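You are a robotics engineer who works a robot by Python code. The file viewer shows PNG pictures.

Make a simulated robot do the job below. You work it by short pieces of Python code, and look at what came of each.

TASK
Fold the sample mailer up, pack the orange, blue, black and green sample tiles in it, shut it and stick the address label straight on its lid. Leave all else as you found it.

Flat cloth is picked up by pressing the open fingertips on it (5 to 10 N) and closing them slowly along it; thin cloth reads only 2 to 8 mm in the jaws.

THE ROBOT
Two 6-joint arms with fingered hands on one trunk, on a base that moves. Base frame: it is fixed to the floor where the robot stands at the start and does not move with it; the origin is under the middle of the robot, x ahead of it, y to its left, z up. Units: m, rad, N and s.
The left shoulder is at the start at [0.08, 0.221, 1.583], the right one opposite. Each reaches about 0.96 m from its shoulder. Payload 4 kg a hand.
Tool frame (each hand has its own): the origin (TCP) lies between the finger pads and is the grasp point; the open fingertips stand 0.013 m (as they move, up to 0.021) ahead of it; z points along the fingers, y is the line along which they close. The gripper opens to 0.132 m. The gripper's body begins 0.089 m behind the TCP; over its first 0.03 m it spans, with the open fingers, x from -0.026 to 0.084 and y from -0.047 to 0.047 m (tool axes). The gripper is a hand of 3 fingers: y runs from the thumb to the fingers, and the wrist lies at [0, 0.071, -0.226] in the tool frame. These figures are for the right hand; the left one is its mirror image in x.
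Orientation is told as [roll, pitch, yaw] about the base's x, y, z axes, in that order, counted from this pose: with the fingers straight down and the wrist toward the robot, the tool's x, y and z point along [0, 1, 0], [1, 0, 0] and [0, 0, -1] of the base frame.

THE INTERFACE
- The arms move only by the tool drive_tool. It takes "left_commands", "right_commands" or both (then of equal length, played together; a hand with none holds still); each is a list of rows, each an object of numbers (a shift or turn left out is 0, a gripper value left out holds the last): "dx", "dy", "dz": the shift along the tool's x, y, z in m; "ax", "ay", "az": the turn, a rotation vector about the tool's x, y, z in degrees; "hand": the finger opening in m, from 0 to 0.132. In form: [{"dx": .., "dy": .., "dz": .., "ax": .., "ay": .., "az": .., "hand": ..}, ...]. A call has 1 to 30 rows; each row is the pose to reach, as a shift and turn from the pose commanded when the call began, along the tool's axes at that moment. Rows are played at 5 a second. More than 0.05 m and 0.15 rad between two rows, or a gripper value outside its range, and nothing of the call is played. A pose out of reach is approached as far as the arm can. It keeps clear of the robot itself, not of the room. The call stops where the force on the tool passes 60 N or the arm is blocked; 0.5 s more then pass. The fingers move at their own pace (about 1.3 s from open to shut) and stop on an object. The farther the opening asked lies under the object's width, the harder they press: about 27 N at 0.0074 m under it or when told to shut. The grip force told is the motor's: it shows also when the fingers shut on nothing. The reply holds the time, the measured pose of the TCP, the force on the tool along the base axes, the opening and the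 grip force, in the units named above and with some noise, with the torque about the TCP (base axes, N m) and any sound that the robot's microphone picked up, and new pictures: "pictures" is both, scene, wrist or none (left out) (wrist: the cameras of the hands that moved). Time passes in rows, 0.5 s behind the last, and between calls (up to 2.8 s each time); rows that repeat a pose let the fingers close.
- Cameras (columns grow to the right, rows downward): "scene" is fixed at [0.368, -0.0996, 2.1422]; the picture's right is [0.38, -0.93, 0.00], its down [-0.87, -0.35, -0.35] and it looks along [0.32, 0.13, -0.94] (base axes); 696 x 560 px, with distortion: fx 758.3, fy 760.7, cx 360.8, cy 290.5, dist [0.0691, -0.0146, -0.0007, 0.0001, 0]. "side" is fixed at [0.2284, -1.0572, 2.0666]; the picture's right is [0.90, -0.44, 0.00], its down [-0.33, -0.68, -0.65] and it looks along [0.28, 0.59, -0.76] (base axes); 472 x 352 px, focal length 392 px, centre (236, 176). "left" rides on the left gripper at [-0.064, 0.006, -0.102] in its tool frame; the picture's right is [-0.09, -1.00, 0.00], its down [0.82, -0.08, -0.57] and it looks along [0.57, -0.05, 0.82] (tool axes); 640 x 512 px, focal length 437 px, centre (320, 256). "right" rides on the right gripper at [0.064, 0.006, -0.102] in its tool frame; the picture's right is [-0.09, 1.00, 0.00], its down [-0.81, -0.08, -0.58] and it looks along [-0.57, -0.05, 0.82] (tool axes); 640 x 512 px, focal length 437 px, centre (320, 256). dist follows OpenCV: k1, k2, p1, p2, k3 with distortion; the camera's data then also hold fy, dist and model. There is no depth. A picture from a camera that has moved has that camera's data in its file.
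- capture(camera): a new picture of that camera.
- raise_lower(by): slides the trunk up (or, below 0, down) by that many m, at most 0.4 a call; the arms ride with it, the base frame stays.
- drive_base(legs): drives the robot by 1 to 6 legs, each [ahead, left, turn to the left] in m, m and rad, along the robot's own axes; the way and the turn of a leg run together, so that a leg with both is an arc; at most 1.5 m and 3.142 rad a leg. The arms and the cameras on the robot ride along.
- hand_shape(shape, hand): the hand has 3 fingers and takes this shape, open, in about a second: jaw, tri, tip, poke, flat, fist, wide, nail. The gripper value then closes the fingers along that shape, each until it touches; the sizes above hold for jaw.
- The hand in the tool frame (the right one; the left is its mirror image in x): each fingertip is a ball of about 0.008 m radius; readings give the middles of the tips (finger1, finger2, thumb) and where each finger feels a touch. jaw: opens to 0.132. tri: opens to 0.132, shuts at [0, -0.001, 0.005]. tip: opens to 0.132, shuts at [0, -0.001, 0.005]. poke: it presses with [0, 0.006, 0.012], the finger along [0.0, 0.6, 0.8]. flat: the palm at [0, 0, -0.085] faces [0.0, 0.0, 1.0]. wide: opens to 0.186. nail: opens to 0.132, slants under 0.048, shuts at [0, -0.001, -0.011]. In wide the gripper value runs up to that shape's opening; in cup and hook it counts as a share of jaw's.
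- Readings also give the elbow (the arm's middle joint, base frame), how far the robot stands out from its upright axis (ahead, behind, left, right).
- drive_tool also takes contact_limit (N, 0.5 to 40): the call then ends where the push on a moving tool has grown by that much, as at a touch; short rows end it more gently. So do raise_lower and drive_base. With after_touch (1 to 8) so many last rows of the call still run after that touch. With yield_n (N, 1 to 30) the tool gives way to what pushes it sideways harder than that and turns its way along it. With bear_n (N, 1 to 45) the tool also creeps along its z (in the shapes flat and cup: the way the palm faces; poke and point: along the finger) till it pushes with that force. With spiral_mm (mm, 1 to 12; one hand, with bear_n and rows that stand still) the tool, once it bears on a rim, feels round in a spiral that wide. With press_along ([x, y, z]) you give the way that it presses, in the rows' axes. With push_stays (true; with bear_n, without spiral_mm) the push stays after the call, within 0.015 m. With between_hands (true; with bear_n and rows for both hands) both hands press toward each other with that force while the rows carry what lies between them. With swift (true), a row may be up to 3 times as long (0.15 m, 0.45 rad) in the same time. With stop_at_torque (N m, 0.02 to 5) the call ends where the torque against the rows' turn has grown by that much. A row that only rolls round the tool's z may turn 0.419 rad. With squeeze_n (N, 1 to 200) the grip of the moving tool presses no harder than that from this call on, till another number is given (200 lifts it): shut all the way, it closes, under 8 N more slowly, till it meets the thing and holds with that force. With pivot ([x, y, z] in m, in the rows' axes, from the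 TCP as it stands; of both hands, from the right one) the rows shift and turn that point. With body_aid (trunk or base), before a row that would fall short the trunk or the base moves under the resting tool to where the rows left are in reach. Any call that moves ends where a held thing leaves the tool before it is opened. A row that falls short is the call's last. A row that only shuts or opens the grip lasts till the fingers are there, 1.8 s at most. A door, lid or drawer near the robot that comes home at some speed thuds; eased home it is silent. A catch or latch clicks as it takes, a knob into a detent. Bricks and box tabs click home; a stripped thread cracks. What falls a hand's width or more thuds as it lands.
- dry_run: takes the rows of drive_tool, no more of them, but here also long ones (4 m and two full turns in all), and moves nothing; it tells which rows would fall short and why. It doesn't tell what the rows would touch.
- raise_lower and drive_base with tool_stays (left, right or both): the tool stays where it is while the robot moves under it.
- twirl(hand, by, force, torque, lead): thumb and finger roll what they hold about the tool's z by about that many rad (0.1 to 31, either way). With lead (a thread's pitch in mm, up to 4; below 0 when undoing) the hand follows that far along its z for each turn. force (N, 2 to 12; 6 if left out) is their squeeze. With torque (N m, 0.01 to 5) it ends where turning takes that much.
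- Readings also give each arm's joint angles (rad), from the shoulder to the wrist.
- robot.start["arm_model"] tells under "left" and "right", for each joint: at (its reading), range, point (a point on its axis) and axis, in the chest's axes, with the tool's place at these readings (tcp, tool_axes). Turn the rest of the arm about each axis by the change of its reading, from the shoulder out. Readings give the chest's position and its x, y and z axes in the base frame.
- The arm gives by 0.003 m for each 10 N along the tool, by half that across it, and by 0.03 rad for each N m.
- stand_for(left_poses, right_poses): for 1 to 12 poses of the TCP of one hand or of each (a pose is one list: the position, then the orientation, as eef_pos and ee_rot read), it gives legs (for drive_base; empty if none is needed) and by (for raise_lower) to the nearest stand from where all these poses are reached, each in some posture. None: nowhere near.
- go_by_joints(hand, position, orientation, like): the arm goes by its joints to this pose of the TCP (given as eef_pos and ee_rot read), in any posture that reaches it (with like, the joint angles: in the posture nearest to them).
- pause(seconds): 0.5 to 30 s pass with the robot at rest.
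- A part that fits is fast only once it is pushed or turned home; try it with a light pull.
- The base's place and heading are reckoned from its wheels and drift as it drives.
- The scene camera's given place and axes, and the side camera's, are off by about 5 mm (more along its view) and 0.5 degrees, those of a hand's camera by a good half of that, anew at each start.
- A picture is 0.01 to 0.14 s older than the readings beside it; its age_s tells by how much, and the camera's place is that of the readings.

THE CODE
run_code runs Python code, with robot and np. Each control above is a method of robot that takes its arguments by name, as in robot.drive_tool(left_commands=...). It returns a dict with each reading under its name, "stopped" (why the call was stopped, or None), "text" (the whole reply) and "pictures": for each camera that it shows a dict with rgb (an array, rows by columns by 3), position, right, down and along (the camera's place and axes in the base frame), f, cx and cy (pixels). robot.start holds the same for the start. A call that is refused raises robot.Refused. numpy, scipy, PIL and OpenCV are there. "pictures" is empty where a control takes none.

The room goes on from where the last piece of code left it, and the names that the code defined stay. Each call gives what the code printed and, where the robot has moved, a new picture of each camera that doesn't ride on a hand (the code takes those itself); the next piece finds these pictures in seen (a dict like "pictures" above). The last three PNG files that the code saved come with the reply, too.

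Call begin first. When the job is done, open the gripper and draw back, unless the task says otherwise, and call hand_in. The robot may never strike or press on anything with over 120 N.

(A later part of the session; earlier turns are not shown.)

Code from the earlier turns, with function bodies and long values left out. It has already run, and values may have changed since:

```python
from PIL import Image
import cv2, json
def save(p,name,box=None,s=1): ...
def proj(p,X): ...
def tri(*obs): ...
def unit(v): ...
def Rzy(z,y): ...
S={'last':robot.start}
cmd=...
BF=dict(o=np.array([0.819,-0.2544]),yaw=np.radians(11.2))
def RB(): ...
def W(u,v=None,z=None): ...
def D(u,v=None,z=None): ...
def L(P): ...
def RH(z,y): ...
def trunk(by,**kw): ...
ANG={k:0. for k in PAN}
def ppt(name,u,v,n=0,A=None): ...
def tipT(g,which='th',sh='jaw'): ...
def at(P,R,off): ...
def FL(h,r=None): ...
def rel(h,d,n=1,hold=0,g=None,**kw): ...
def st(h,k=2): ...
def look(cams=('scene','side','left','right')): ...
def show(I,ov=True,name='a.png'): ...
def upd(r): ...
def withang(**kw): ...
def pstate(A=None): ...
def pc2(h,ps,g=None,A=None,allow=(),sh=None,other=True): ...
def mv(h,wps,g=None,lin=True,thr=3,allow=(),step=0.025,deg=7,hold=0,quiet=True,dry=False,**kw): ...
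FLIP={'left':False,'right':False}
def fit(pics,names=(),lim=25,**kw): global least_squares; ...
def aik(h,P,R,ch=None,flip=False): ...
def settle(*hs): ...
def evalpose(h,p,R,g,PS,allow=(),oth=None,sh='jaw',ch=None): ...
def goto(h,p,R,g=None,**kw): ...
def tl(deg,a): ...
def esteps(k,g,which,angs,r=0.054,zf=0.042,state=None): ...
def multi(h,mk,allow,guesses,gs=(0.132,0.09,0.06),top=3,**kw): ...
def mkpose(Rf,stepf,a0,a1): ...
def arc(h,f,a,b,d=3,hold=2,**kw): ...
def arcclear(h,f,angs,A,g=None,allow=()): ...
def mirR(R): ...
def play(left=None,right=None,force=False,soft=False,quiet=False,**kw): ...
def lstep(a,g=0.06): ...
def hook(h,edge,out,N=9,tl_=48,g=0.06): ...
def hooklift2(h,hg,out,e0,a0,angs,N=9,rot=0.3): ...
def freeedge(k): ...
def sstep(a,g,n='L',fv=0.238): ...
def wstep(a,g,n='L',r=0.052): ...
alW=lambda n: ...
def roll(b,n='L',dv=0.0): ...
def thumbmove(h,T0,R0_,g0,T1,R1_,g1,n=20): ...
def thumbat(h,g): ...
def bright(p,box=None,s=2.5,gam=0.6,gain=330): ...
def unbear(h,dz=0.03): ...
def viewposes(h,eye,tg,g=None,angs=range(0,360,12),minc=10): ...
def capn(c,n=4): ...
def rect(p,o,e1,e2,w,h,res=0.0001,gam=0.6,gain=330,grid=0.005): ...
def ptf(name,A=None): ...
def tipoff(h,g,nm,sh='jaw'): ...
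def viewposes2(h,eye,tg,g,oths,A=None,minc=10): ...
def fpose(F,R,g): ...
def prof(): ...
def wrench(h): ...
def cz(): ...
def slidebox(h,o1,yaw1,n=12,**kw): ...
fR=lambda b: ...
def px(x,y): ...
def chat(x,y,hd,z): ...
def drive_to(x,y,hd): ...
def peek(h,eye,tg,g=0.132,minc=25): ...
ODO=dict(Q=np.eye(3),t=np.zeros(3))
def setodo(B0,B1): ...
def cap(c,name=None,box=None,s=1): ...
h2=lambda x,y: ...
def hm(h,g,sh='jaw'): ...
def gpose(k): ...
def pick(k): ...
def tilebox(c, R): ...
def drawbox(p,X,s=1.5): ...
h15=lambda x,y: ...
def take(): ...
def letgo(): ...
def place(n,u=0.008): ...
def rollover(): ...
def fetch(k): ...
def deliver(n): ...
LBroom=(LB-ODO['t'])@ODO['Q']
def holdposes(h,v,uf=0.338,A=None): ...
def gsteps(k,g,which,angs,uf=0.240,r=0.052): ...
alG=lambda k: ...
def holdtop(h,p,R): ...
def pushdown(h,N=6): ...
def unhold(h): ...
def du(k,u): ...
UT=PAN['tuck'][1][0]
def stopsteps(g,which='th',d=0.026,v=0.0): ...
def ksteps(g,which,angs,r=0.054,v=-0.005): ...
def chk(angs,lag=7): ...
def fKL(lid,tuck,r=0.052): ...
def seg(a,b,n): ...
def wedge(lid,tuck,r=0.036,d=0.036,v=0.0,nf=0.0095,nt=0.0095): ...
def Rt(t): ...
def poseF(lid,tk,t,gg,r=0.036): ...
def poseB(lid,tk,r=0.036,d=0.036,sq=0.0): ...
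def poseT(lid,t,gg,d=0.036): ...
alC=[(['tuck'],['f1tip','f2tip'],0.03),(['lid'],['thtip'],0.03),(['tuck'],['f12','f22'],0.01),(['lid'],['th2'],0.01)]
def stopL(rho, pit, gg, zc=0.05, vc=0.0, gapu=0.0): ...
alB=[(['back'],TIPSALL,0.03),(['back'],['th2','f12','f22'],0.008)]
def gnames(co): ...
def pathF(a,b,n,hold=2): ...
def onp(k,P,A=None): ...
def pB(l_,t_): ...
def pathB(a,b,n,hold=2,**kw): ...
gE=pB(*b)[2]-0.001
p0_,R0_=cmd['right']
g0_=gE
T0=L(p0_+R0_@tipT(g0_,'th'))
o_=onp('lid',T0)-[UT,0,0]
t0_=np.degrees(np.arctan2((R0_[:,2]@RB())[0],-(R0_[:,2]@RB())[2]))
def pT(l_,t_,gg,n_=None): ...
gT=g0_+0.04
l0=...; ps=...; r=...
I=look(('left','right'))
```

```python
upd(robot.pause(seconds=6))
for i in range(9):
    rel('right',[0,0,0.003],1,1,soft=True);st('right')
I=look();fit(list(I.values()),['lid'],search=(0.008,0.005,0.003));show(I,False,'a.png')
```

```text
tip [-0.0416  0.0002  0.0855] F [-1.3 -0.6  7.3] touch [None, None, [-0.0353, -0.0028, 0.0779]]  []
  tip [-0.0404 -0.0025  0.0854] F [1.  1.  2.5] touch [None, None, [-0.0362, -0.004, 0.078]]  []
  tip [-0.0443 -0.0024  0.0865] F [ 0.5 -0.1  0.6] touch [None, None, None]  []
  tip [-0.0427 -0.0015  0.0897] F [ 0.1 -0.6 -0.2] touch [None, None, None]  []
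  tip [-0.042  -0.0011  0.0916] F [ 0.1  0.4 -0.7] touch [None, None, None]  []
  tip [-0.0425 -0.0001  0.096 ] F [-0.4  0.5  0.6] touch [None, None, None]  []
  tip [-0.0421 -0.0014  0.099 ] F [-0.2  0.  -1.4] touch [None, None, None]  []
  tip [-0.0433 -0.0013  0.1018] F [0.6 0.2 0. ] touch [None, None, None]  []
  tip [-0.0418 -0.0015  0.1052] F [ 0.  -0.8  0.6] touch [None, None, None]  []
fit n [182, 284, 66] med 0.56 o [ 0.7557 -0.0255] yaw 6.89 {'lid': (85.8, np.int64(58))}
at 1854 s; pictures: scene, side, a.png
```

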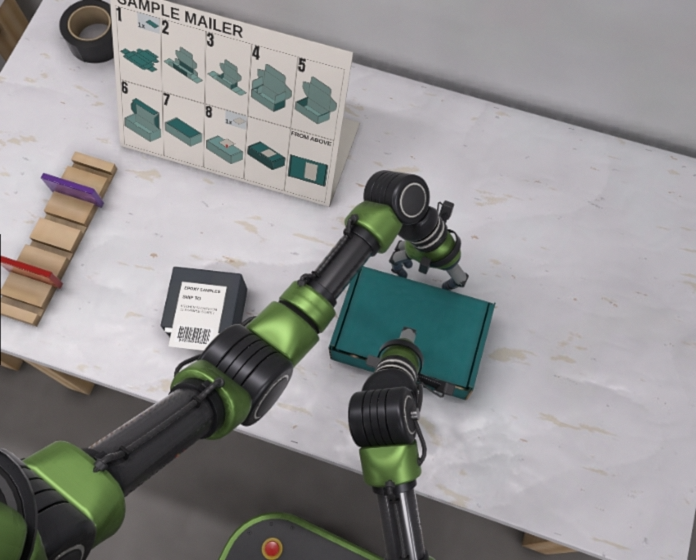

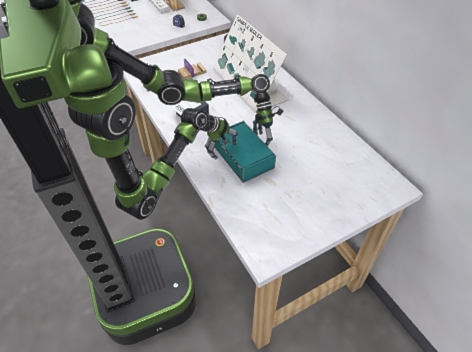

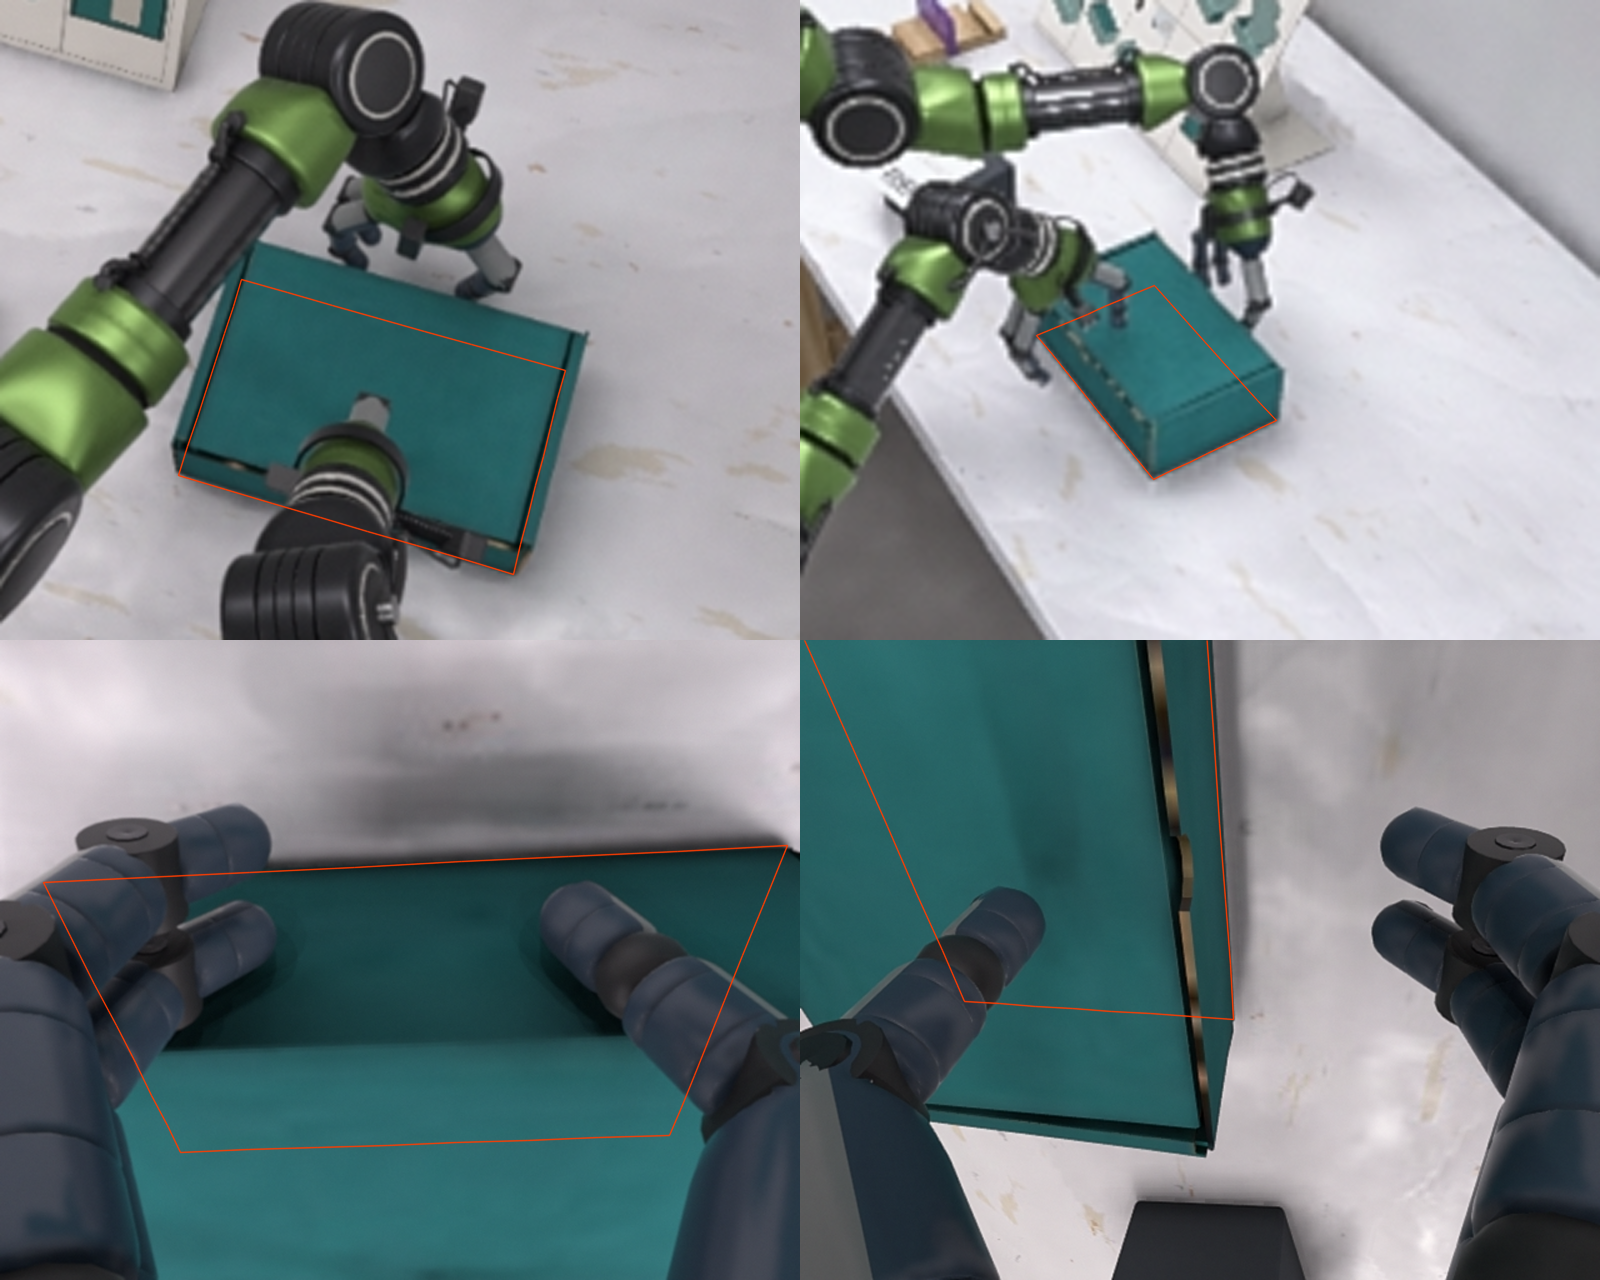

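```python
ANG['lid']=91;ANG['tuck']=89;BF['o']=np.array([0.7548,-0.0253]);BF['yaw']=np.radians(6.9)
p,R=cmd['left'];mv('left',[(p+D(0.012,0,0.0),R),(p+D(0.012,0,0.07),R)],allow=alB,thr=0);settle('left')
p,R=cmd['right'];mv('right',[(p+D(0,0,0.06),R)]);settle('right')
LB=LBroom@ODO['Q'].T+ODO['t'];print(LB.round(4))
```

```text
[[0.5607 0.3237 0.9362]
 [0.583  0.2532 0.937 ]
 [0.6897 0.286  0.938 ]
 [0.6677 0.3576 0.9368]
 [0.5798 0.3422 0.9332]
 [0.6091 0.2485 0.9353]]
at 1858 s; pictures: scene, side
```

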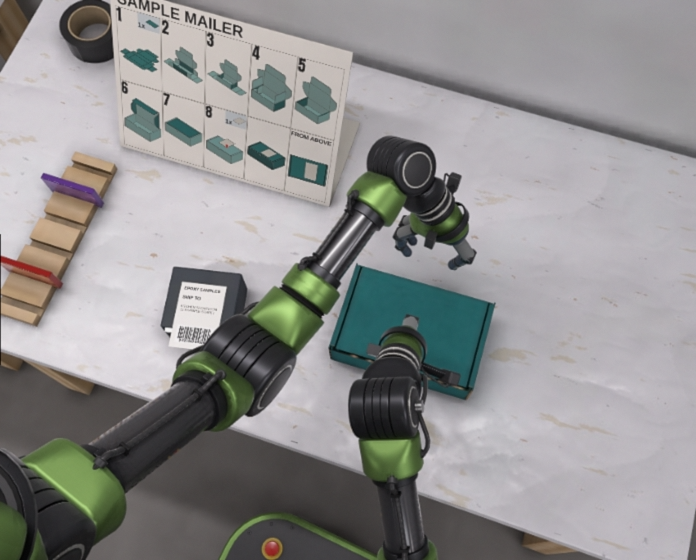

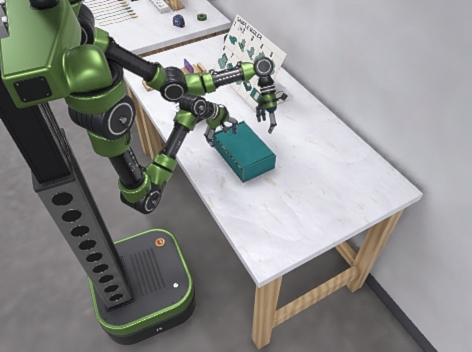

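```python
vp=viewposes('left',L([0.77,0.27,1.07]),L([0.96,0.29,0.935]),0.132,minc=20);print(len(vp),[v_[3] for v_ in vp[:3]])
c_,p,R,w=vp[0];goto('left',p,R,0.132)
Pc=capn('left',6);save(Pc,'a.png',None,2)
```

```text
0 []
Traceback (most recent call last):
  File "code227", line 3, in <module>
    c_,p,R,w=vp[0];goto('left',p,R,0.132)
             ~~^^^
IndexError: list index out of range
at 1858 s; pictures: none, as the robot has not moved
```

```python
done=False
for eye in ([0.72,0.27,1.10],[0.74,0.18,1.10],[0.70,0.22,1.13],[0.74,0.12,1.08],[0.68,0.3,1.16]):
    vp=viewposes('left',L(eye),L([0.96,0.29,0.935]),0.132,minc=20);print(eye,len(vp),[v_[3] for v_ in vp[:3]])
    if vp and not done: best=vp[0];done=True
c_,p,R,w=best;goto('left',p,R,0.132)
Pc=capn('left',6);save(Pc,'a.png',None,2)
```

```text
[0.72, 0.27, 1.1] 21 [(33.6, 'ob1', 'f2tip'), (27.3, 'ob1', 'f2tip'), (41.0, 'ob1', 'f2tip')]
[0.74, 0.18, 1.1] 13 [(36.7, 'ob1', 'f1tip'), (27.9, 'ob1', 'f1tip'), (46.5, 'ob1', 'f1tip')]
[0.7, 0.22, 1.13] 22 [(56.7, 'ob1', 'f2tip'), (49.8, 'ob1', 'f2tip'), (64.9, 'ob1', 'f1tip')]
[0.74, 0.12, 1.08] 10 [(33.9, 'ob1', 'f1tip'), (45.4, 'sideL', 'body'), (39.6, 'sideL', 'thtip')]
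[0.68, 0.3, 1.16] 20 [(63.5, 'ob1', 'thtip'), (86.2, 'ob1', 'f1tip'), (78.1, 'ob1', 'f2tip')]
at 1871 s; pictures: scene, side, a.png
```

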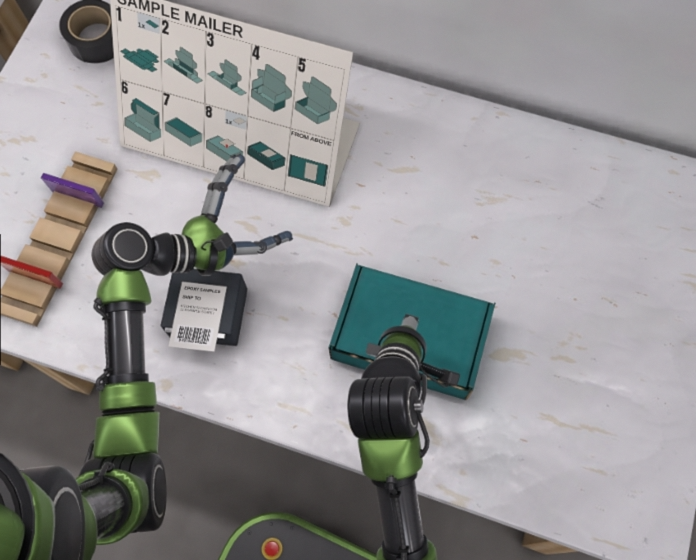

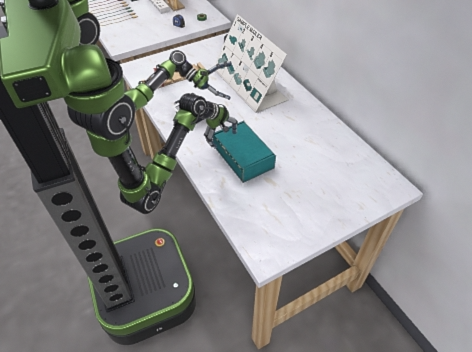

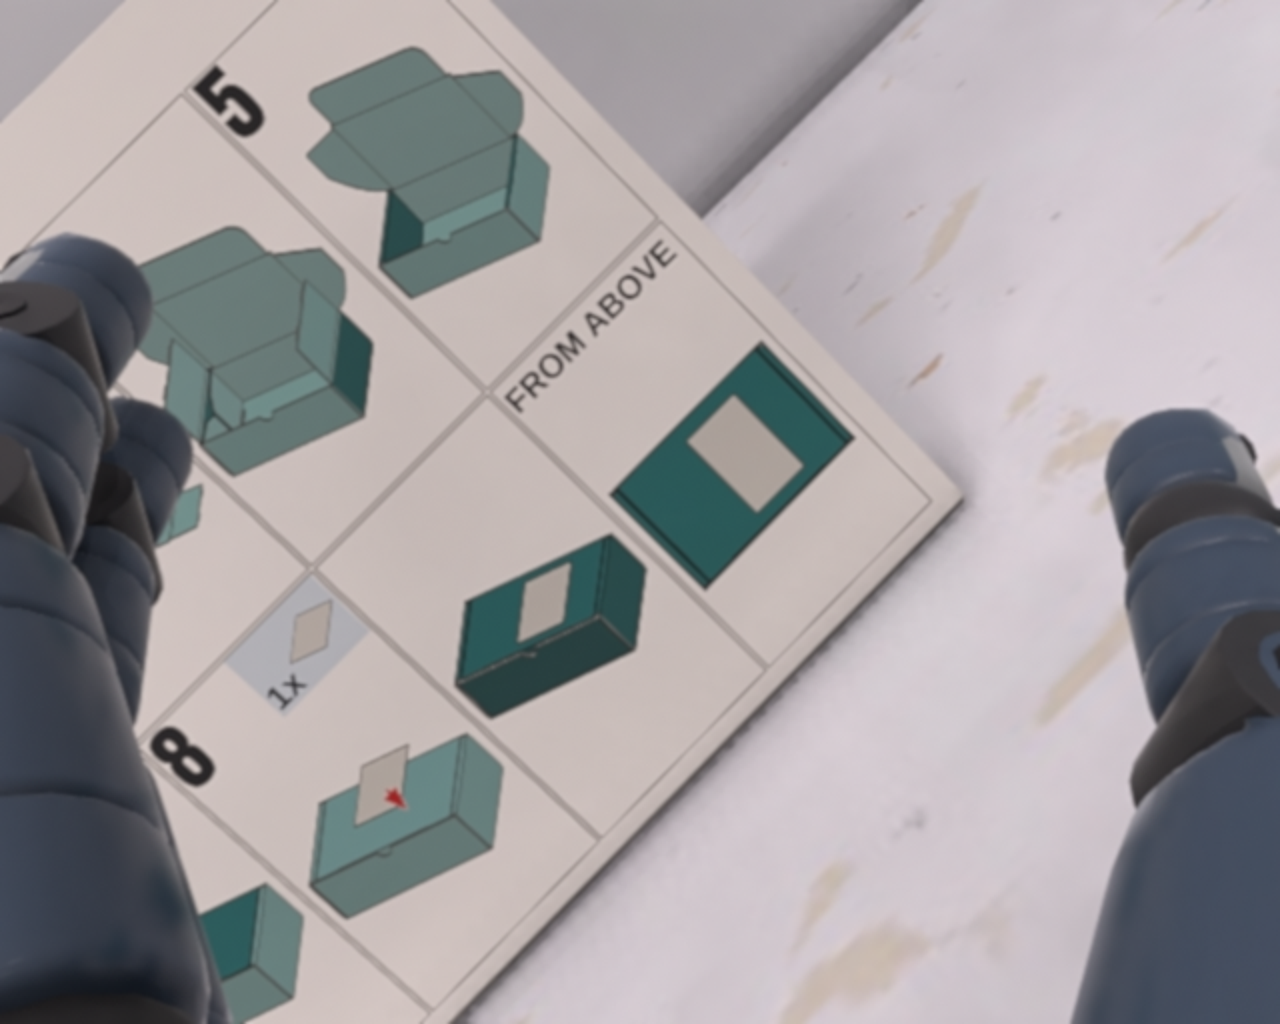

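```python
src=np.float32([(611,494),(762,342),(854,438),(706,589)]);dst=np.float32([(0.078,0.121),(0.078,-0.121),(-0.078,-0.121),(-0.078,0.121)])
Hm_=cv2.getPerspectiveTransform(src,dst);lab_=cv2.perspectiveTransform(np.float32([[(687,440),(735,394),(803,465),(757,513)]]),Hm_)[0];print(lab_.round(4),lab_.mean(0))
LBc=LB[:4].mean(0);PL=[]
for eye in ([0.50,0.20,1.07],[0.60,0.17,1.09],[0.56,0.36,1.12]):
    vp=viewposes('left',L(eye),L(LBc+[-0.025,0,0]),0.132,minc=20);print(eye,len(vp),[v_[3] for v_ in vp[:3]])
```

```text
[[ 0.0597  0.0176]
 [ 0.0578 -0.0577]
 [-0.0573 -0.0571]
 [-0.0582  0.019 ]] [ 0.0005 -0.0195]
[0.5, 0.2, 1.07] 10 [(37.9, 'ob0', 'thtip'), (30.7, 'other', 'body'), (32.8, 'other', 'body')]
[0.6, 0.17, 1.09] 8 [(41.8, 'ob0', 'thtip'), (42.0, 'ob0', 'thtip'), (39.8, 'ob0', 'thtip')]
[0.56, 0.36, 1.12] 3 [(35.1, 'ob0', 'thtip'), (40.2, 'ob0', 'thtip'), (61.3, 'ob0', 'thtip')]
at 1871 s; pictures: none, as the robot has not moved
```

```python
p,R=cmd['right'];mv('right',[(p+D(0.02,-0.16,0.03),R)]);settle('right')
PL=[]
for eye in ([0.56,0.36,1.12],[0.50,0.20,1.07],[0.56,0.13,0.99]):
    vp=viewposes('left',L(eye),L(LBc+[-0.03,0,0]),0.132,minc=20);print(eye,len(vp))
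    if not vp: continue
    c_,p,R,w=vp[0];goto('left',p,R,0.132);PL.append(capn('left',4))
def drawpts(q,P,s=1.25,closed=True):
    im=cv2.resize(q['rgb'],None,fx=s,fy=s,interpolation=cv2.INTER_CUBIC);uv=(proj(q,P)+0.5)*s-0.5
    for a in uv: cv2.circle(im,tuple(np.round(a).astype(int)),3,(255,0,0),1)
    return im
ims_=[drawpts(q,LB) for q in PL];ims_+=[ims_[0]*0]*(4-len(ims_))
Image.fromarray(np.vstack([np.hstack(ims_[:2]),np.hstack(ims_[2:4])])).save('a.png')
```

```text
Traceback (most recent call last):
  File "code230", line 2, in <module>
    p,R=cmd['right'];mv('right',[(p+D(0.02,-0.16,0.03),R)]);settle('right')
                     ~~^^^^^^^^^^^^^^^^^^^^^^^^^^^^^^^^^^^^
  File "code41", line 21, in mv
    return play(**{h:ps},quiet=quiet,**kw)
  File "code70", line 8, in play
    if c[0] or c[1][0]<0.005: raise Exception('%s unreachable %s'%(h,c))
                              ^^^^^^^^^^^^^^^^^^^^^^^^^^^^^^^^^^^^^^^^^^
Exception: right unreachable (0, (-0.15, 6, array([-0.12,  0.01,  0.  ,  2.22,  0.02, -1.34, -3.16])), array([-0.12,  0.01,  0.  ,  2.22,  0.02, -1.34, -3.16]))
at 1871 s; pictures: none, as the robot has not moved
```

```python
Rq=RH([0.35,0,-0.94],[-0.4,0.9,-0.15]);pq=W(0.0,-0.24,0.16);print(evalpose('right',pq,Rq,0.08,pstate())[1::2])
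goto('right',pq,Rq)
PL=[]
for eye in ([0.56,0.36,1.12],[0.50,0.20,1.07],[0.56,0.13,0.99]):
    vp=viewposes('left',L(eye),L(LBc+[-0.03,0,0]),0.132,minc=20);print(eye,len(vp))
    if not vp: continue
    c_,p,R,w=vp[0];goto('left',p,R,0.132);PL.append(capn('left',4))
def drawpts(q,P,s=1.25,closed=True):
    im=cv2.resize(q['rgb'],None,fx=s,fy=s,interpolation=cv2.INTER_CUBIC);uv=(proj(q,P)+0.5)*s-0.5
    for a in uv: cv2.circle(im,tuple(int(x) for x in np.round(a)),3,(255,0,0),1)
    return im
ims_=[drawpts(q,LB) for q in PL];ims_+=[ims_[0]*0]*(4-len(ims_))
Image.fromarray(np.vstack([np.hstack(ims_[:2]),np.hstack(ims_[2:4])])).save('a.png')
```

```text
((94.0, 'sideR', 'f2tip'), array([1.7839, 1.308 , 0.7578, 0.6386, 2.2679, 0.6153, 0.9496]))
[0.56, 0.36, 1.12] 3
[0.5, 0.2, 1.07] 10
[0.56, 0.13, 0.99] 0
at 1889 s; pictures: scene, side, a.png
```

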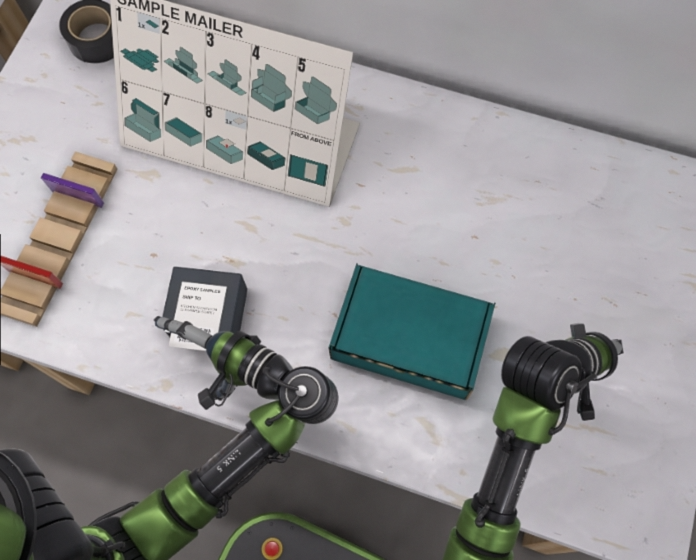

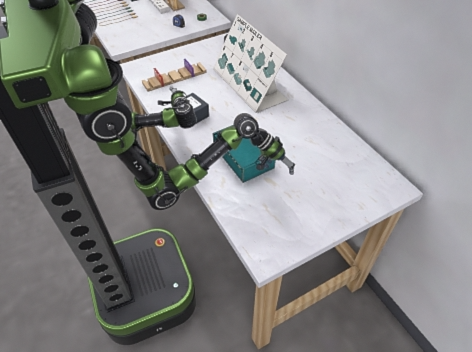

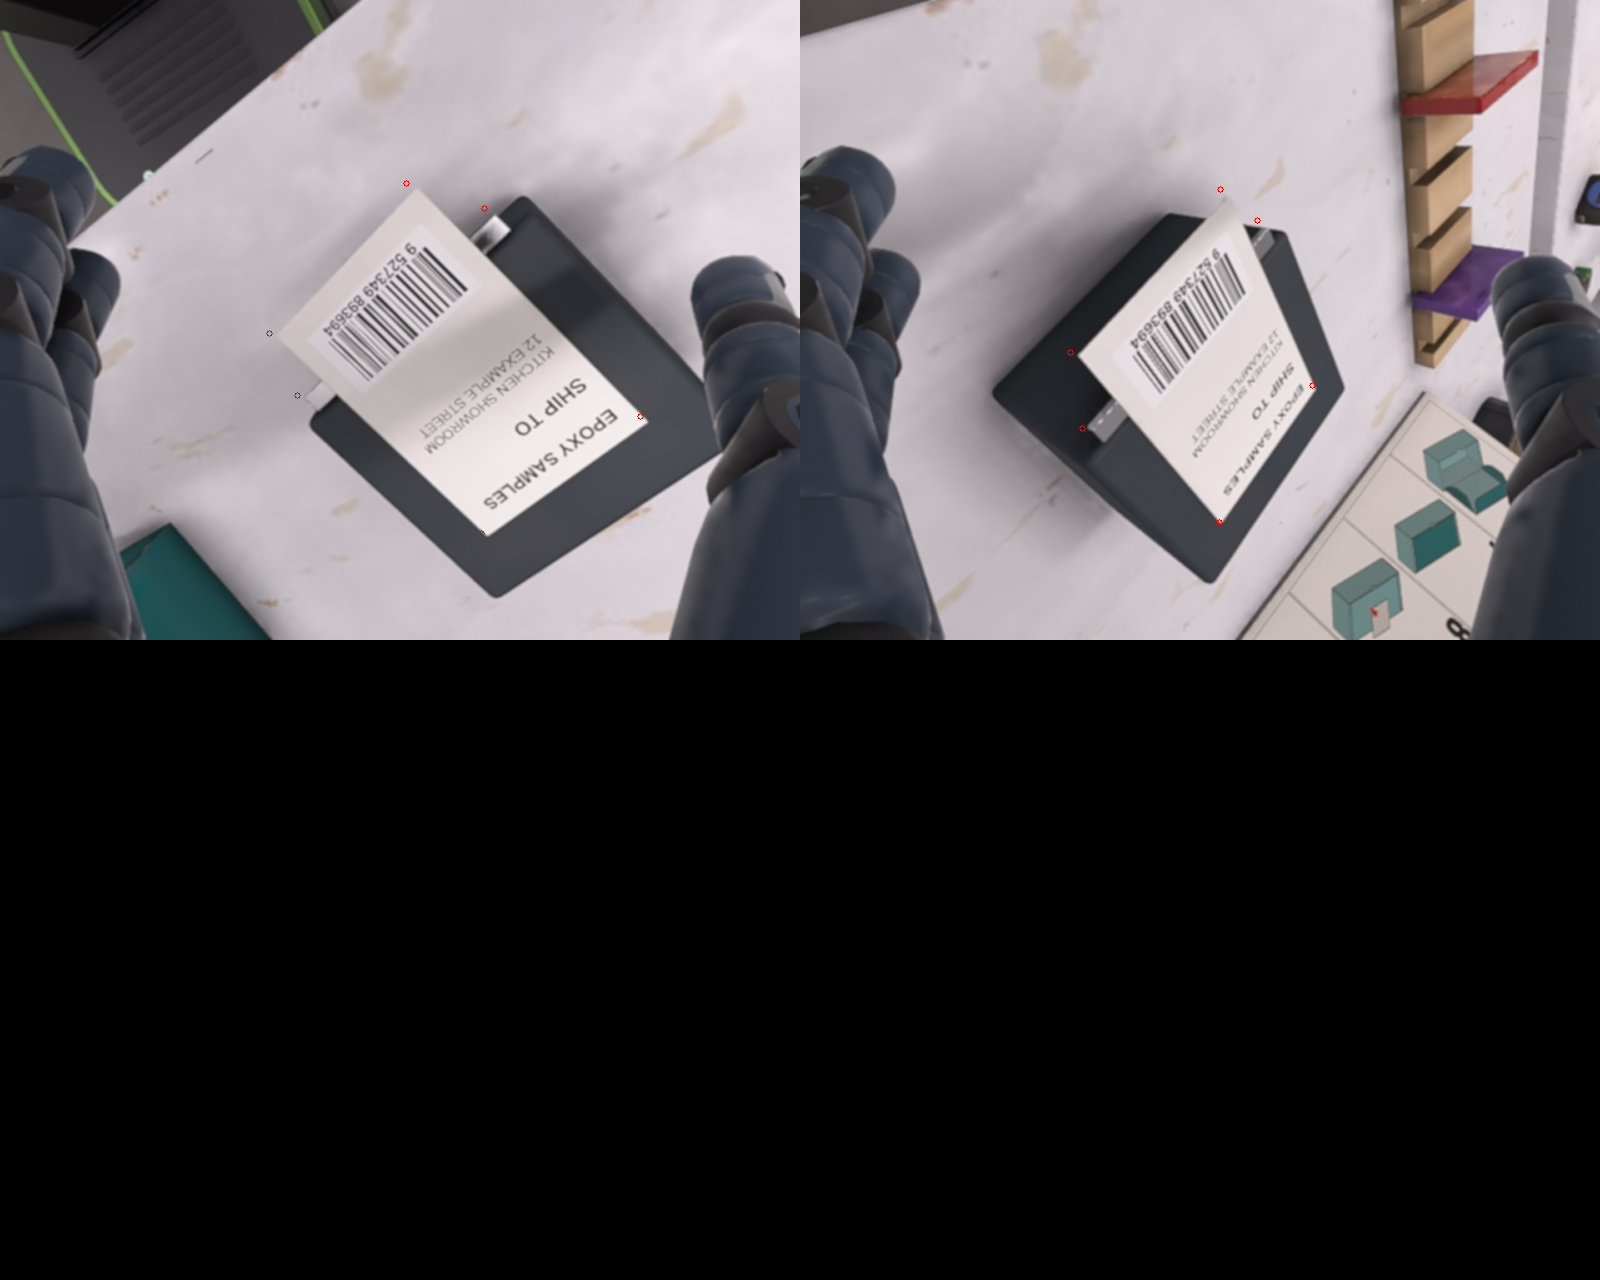

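```python
def labframe(LB):
    ax=unit(np.r_[((LB[2]+LB[3])-(LB[0]+LB[1]))[:2],0]);return (LB[0]+LB[1])/2,ax
def Rhor(ax,pit):
    a=np.radians(pit);return Rzy(ax*np.cos(a)+np.array([0,0,-1])*np.sin(a),[0,0,1])
nc,ax=labframe(LB);print(nc,np.degrees(np.arctan2(ax[1],ax[0])))
Rpick=Rhor(ax,0);ppick=nc+ax*0.006
Rpl=Rhor(D(1,0,0),16);ppl=W(-0.05,-0.02,0.078+0.029)
Rpr=RH([0.15,0.3,-0.94],[0,-1,0]);ppr=W(0.045,-0.02,0.092)
xb,yb,hb=S['last']['robot x, y, heading']
for x_ in (0.18,0.10,0.04,-0.02,-0.08):
  for y_ in (yb,):
    for z_ in (1.55,1.45,1.35,1.25):
        ch=chat(x_,y_,hb,z_);o=[]
        for h,p,R in (('left',ppick,Rpick),('left',ppick-ax*0.06,Rpick),('left',ppl,Rpl),('right',ppr,Rpr)):
            q,mg,el=aik(h,p,R,ch,False);o.append('%5.2f/%d q5 %5.2f elz %.2f'%(mg.min(),mg.argmin(),q[5],el[2]))
        print(x_,z_,' | '.join(o))
print(FLIP)
```

```text
[0.5718 0.2885 0.9366] 17.33180630321399
0.18 1.55 -0.00/2 q5 -0.17 elz 1.22 |  0.03/2 q5 -0.13 elz 1.24 |  0.36/2 q5 -1.14 elz 1.17 |  0.58/3 q5 -1.40 elz 1.23
0.18 1.45 -0.07/2 q5 -0.41 elz 1.14 | -0.02/2 q5 -0.32 elz 1.18 |  0.37/2 q5 -1.40 elz 1.07 |  0.44/5 q5 -1.57 elz 1.13
0.18 1.35 -0.11/2 q5 -0.66 elz 1.06 | -0.05/2 q5 -0.53 elz 1.11 |  0.35/5 q5 -1.66 elz 0.98 |  0.30/5 q5 -1.71 elz 1.04
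0.18 1.25 -0.11/2 q5 -0.95 elz 0.96 | -0.10/3 q5 -0.77 elz 1.02 |  0.08/5 q5 -1.92 elz 0.89 |  0.17/5 q5 -1.83 elz 0.96
0.1 1.55  0.16/2 q5 -0.28 elz 1.19 |  0.20/2 q5 -0.27 elz 1.21 |  0.50/2 q5 -1.05 elz 1.19 | -0.20/3 q5 -1.26 elz 1.34
0.1 1.45  0.13/2 q5 -0.54 elz 1.10 |  0.18/2 q5 -0.49 elz 1.13 |  0.47/2 q5 -1.32 elz 1.08 |  0.40/3 q5 -1.48 elz 1.19
0.1 1.35  0.11/2 q5 -0.81 elz 1.01 |  0.17/2 q5 -0.73 elz 1.04 |  0.43/5 q5 -1.57 elz 0.99 |  0.37/5 q5 -1.64 elz 1.09
0.1 1.25  0.07/3 q5 -1.13 elz 0.90 | -0.02/3 q5 -1.03 elz 0.94 |  0.18/5 q5 -1.83 elz 0.90 |  0.25/5 q5 -1.76 elz 1.02
0.04 1.55  0.23/2 q5 -0.33 elz 1.18 |  0.23/2 q5 -0.33 elz 1.19 |  0.74/2 q5 -0.96 elz 1.20 | -0.81/3 q5 -1.29 elz 1.36
0.04 1.45  0.20/2 q5 -0.61 elz 1.09 |  0.22/2 q5 -0.57 elz 1.10 |  0.67/2 q5 -1.25 elz 1.10 | -0.25/3 q5 -1.34 elz 1.29
0.04 1.35  0.19/2 q5 -0.88 elz 0.99 |  0.21/2 q5 -0.84 elz 1.01 |  0.50/5 q5 -1.50 elz 1.00 |  0.18/3 q5 -1.52 elz 1.17
0.04 1.25  0.19/3 q5 -1.20 elz 0.88 |  0.07/3 q5 -1.14 elz 0.90 |  0.26/5 q5 -1.75 elz 0.92 |  0.34/5 q5 -1.66 elz 1.08
-0.02 1.55  0.39/2 q5 -0.36 elz 1.17 |  0.26/2 q5 -0.37 elz 1.18 |  0.34/3 q5 -0.84 elz 1.24 | -1.43/3 q5 -1.31 elz 1.37
-0.02 1.45  0.28/2 q5 -0.64 elz 1.08 |  0.24/2 q5 -0.63 elz 1.09 |  0.85/5 q5 -1.16 elz 1.12 | -0.90/3 q5 -1.37 elz 1.30
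-0.02 1.35  0.27/2 q5 -0.92 elz 0.98 |  0.24/2 q5 -0.90 elz 0.99 |  0.59/5 q5 -1.42 elz 1.02 | -0.51/3 q5 -1.43 elz 1.25
-0.02 1.25  0.33/2 q5 -1.22 elz 0.87 |  0.20/3 q5 -1.21 elz 0.88 |  0.35/5 q5 -1.66 elz 0.94 | -0.26/3 q5 -1.50 elz 1.20
-0.08 1.55  0.65/2 q5 -0.35 elz 1.18 |  0.39/2 q5 -0.39 elz 1.17 | -0.14/3 q5 -0.60 elz 1.32 | -2.06/3 q5 -1.33 elz 1.38
-0.08 1.45  0.48/2 q5 -0.65 elz 1.07 |  0.30/2 q5 -0.66 elz 1.07 |  0.54/3 q5 -1.03 elz 1.16 | -1.57/3 q5 -1.38 elz 1.31
-0.08 1.35  0.46/2 q5 -0.93 elz 0.97 |  0.28/2 q5 -0.94 elz 0.98 |  0.69/5 q5 -1.31 elz 1.06 | -1.20/3 q5 -1.44 elz 1.25
-0.08 1.25  0.50/3 q5 -1.22 elz 0.88 |  0.34/3 q5 -1.24 elz 0.87 |  0.46/5 q5 -1.55 elz 0.97 | -0.97/3 q5 -1.51 elz 1.20
{'left': False, 'right': False}
at 1889 s; pictures: none, as the robot has not moved
```

```python
ANG['lid']=90.5;ANG['tuck']=89.5
fit([capn('scene'),capn('side')],[],search=(0.005,0.003));BF0=dict(o=BF['o'].copy(),yaw=BF['yaw'])
p,R=cmd['left'];mv('left',[(p+[0.04,0.0,0.05],R)]);settle('left')
drive_to(0.08,-0.05,hb);trunk(-0.05)
PB=[]
for h,eye,tg in (('right',[-0.10,-0.16,0.27],[0,0,0.07]),('left',[-0.14,0.10,0.27],[0,0,0.07])):
    vp=viewposes(h,eye,tg,0.132,minc=25);print(h,len(vp))
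    if vp: c_,p,R,w=vp[0];goto(h,p,R,0.132);PB.append(capn(h,3))
fit(PB,[],search=(0.008,0.005,0.003));print(BF['o']-BF0['o'],np.degrees(BF['yaw']-BF0['yaw']))
show(dict(zip('ab',PB)),True,'a.png')
```

```text
fit n [213, 163] med 0.9 o [ 0.7561 -0.0273] yaw 6.64 {}
[0.0787, -0.0516, -0.018] None [0.086, -0.0515, 1.4505]
[0.0841, -0.0516, 1.4006] None
right 15
left 9
fit n [109, 145] med 0.45 o [ 0.7568 -0.0277] yaw 6.32 {}
[ 0.0007 -0.0004] -0.31372487450998904
at 1903 s; pictures: scene, side, a.png
```

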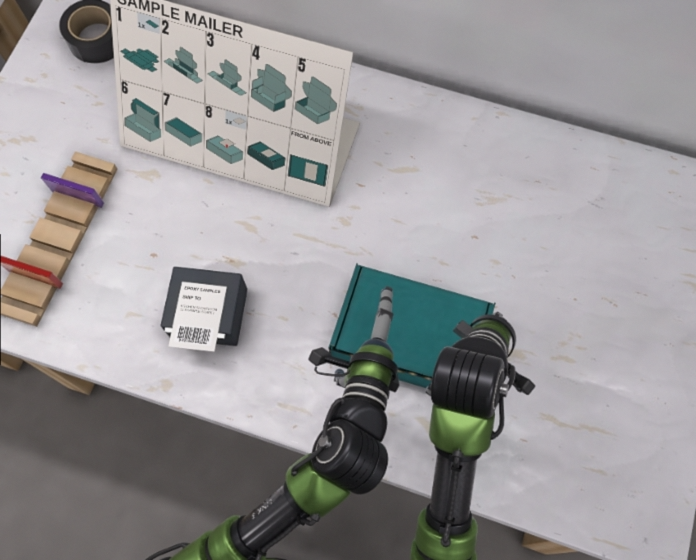

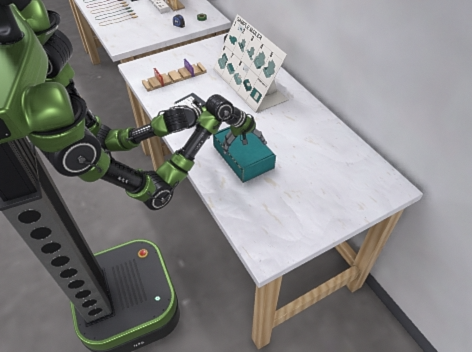

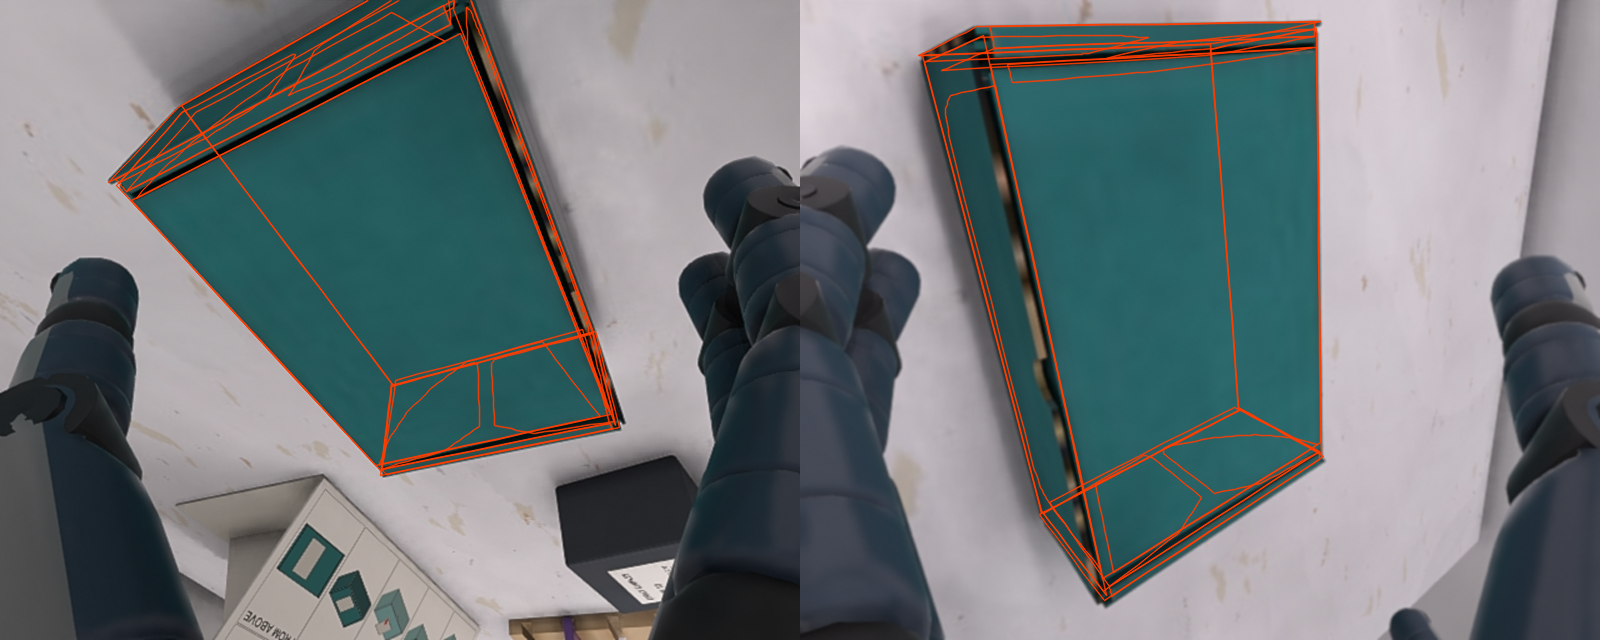

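```python
setodo(BF0,BF)
fit(PB,['front','back','sideL','sideR'],lim=8,search=(0.004,0.003))
BFbox=dict(o=BF['o'].copy(),yaw=BF['yaw'])
ANG['lid']=180.5-ANG['back']
Rq=RH([0.35,0,-0.94],[-0.4,0.9,-0.15]);pq=W(-0.02,-0.22,0.17);goto('right',pq,Rq)
LB=LBroom@ODO['Q'].T+ODO['t'];LBc=LB[:4].mean(0)
PL=[]
for eye in ([0.50,0.20,1.07],[0.58,0.36,1.12],[0.64,0.19,1.09]):
    vp=viewposes('left',L(eye),L(LBc+[-0.02,0,0]),0.132,minc=20);print(eye,len(vp))
    if not vp: continue
    c_,p,R,w=vp[0];goto('left',p,R,0.132);PL.append(capn('left',4))
ims_=[drawpts(q,LB) for q in PL];ims_+=[ims_[0]*0]*(4-len(ims_))
Image.fromarray(np.vstack([np.hstack(ims_[:2]),np.hstack(ims_[2:4])])).save('a.png')
```

```text
fit n [107, 147] med 0.31 o [ 0.7555 -0.0281] yaw 6.51 {'front': (90.0, np.int64(2)), 'back': (88.9, np.int64(58)), 'sideL': (89.6, np.int64(50)), 'sideR': (87.0, np.int64(35))}
[0.5, 0.2, 1.07] 13
[0.58, 0.36, 1.12] 10
[0.64, 0.19, 1.09] 6
at 1921 s; pictures: scene, side, a.png
```

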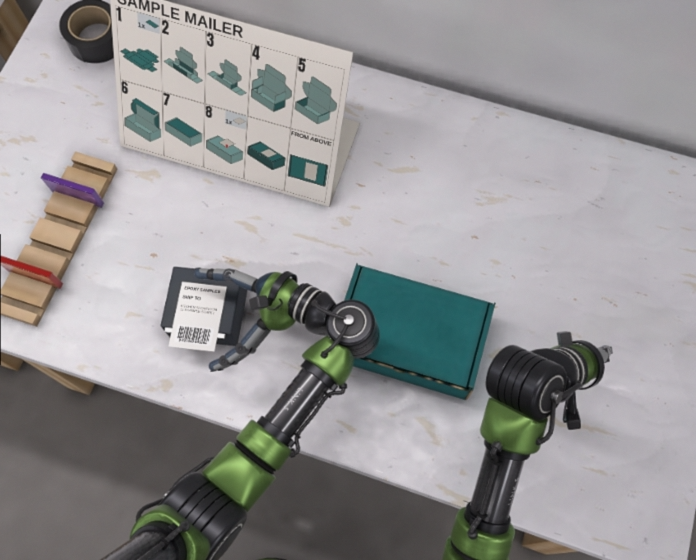

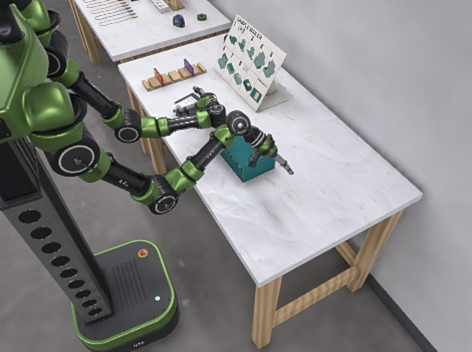

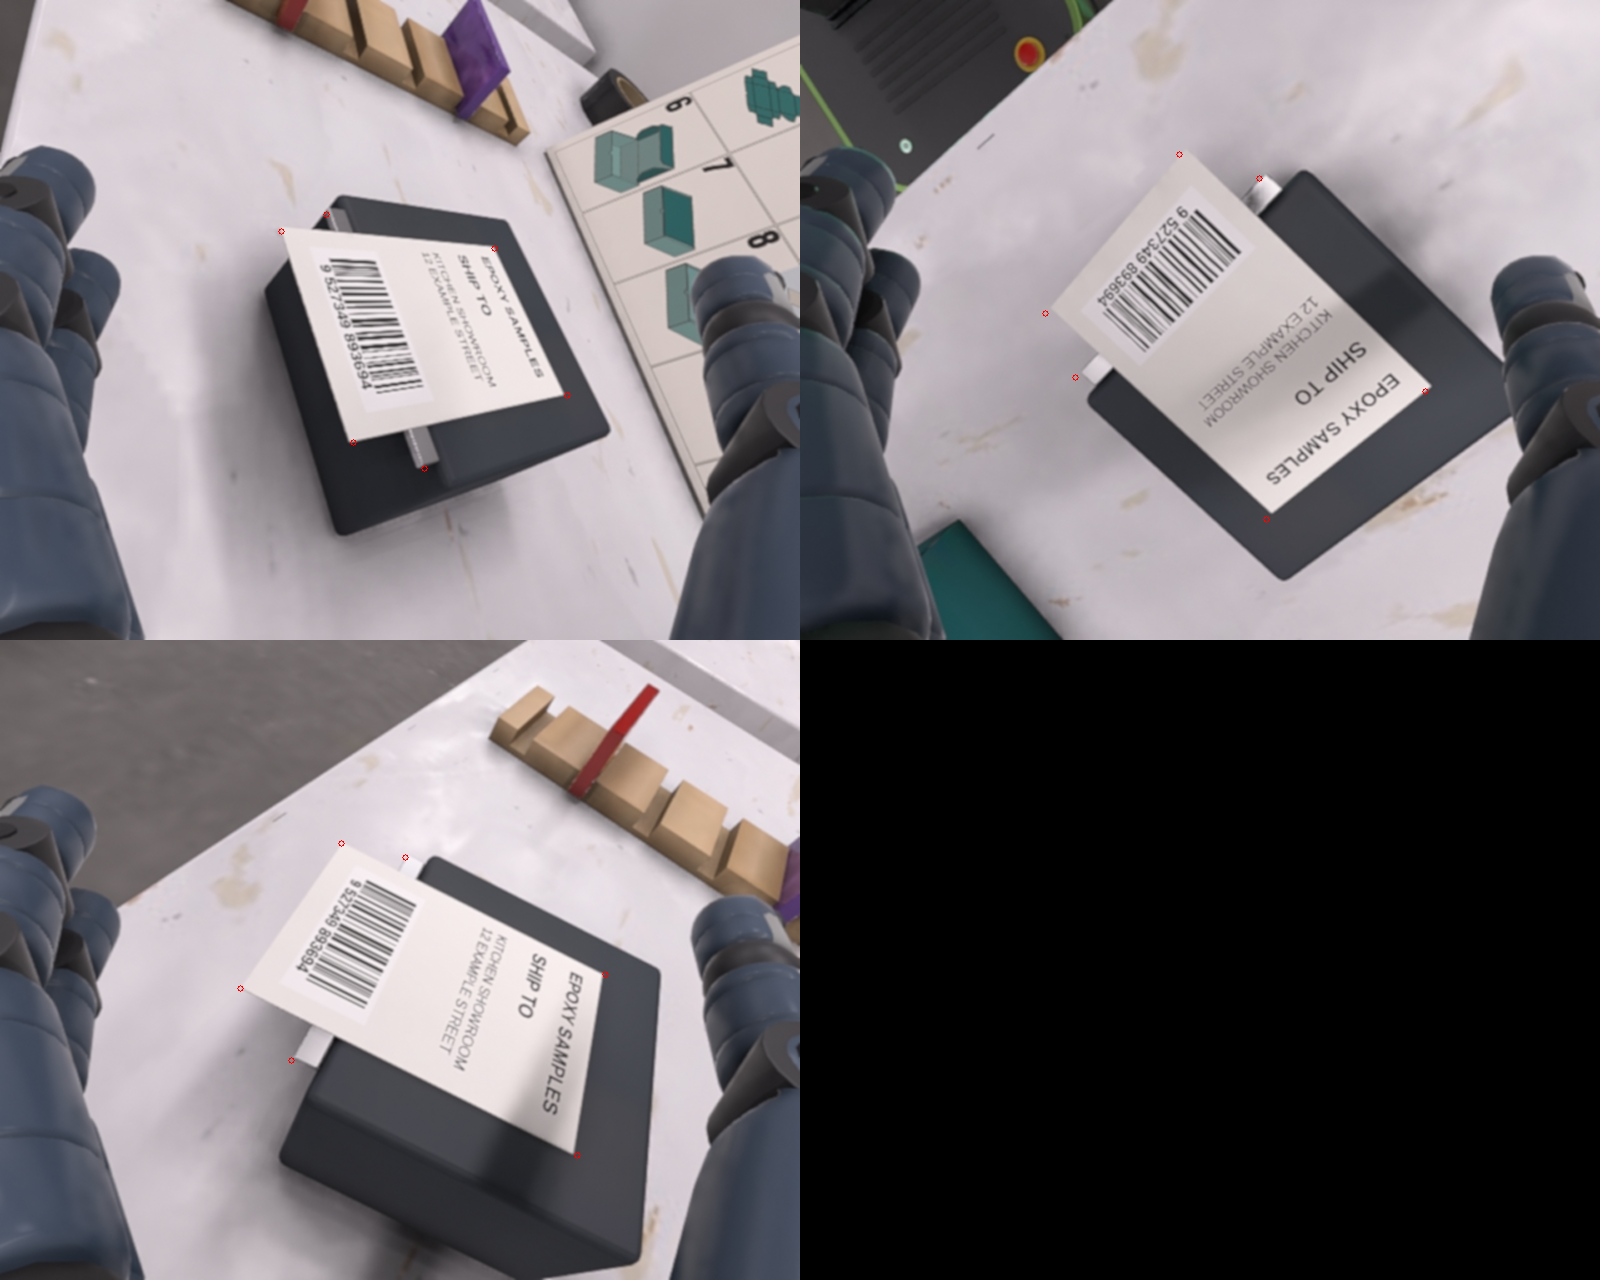

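```python
px=[[(282,227),(353,443),(564,394),(494,246)],[(385,147),(249,307),(471,514),(631,386)],[(342,203),(241,348),(574,514),(604,334)]]
LC=[]
for k_ in range(4):
    X_,res_=tri(*[(PL[i],(px[i][k_][0]+0.5)/1.25-0.5,(px[i][k_][1]+0.5)/1.25-0.5) for i in range(3)]);LC.append(X_);print(X_.round(4),res_,(X_-LB[k_]).round(4))
LC=np.array(LC);nc,ax=labframe(LC);zl_=LC[:,2].mean();nc[2]=zl_
print(nc,np.degrees(np.arctan2(ax[1],ax[0])),np.linalg.norm(LC[0]-LC[1]),np.linalg.norm(LC[2]-LC[1]),'bar',(LB[4:]-nc)@ax)
Rpick=Rhor(ax,0)
for gg in (0.04,0.03,0.0):
    for back in (0.04,-0.004):
        print(gg,back,evalpose('left',nc-ax*back,Rpick,gg,pstate(),[(['ob0'],None,0.05)])[1::2])
```

```text
[0.5629 0.3266 0.9351] [0.0009, 0.0009, 0.0008] [-0.0003  0.0022 -0.0011]
[0.585  0.2546 0.9355] [0.0012, 0.0011, 0.0001] [-0.0002  0.0009 -0.0015]
[0.6924 0.2874 0.9357] [0.0006, 0.0005, 0.0006] [ 0.0004  0.0014 -0.0023]
[0.6708 0.3596 0.9355] [0.0009, 0.0006, 0.0007] [ 0.0003  0.002  -0.0013]
[0.5739 0.2906 0.9354] 16.98940709453548 0.07527580808211523 0.11229679480383749 bar [0.0234 0.0235]
0.04 0.04 ((12.9, 'table', 'th1'), array([ 1.5884,  0.5634, -0.0218,  0.4769,  2.8187,  1.3792,  2.9466]))
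0.04 -0.004 ((12.9, 'table', 'th1'), array([1.5812, 0.6832, 0.0405, 0.5417, 2.8304, 1.3245, 2.9617]))
0.03 0.04 ((16.1, 'table', 'th1'), array([ 1.5884,  0.5634, -0.0218,  0.4769,  2.8187,  1.3792,  2.9466]))
0.03 -0.004 ((16.1, 'table', 'th1'), array([1.5812, 0.6832, 0.0405, 0.5417, 2.8304, 1.3245, 2.9617]))
0.0 0.04 ((27.4, 'table', 'body'), array([ 1.5884,  0.5634, -0.0218,  0.4769,  2.8187,  1.3792,  2.9466]))
0.0 -0.004 ((27.4, 'table', 'body'), array([1.5812, 0.6832, 0.0405, 0.5417, 2.8304, 1.3245, 2.9617]))
at 1921 s; pictures: none, as the robot has not moved
```

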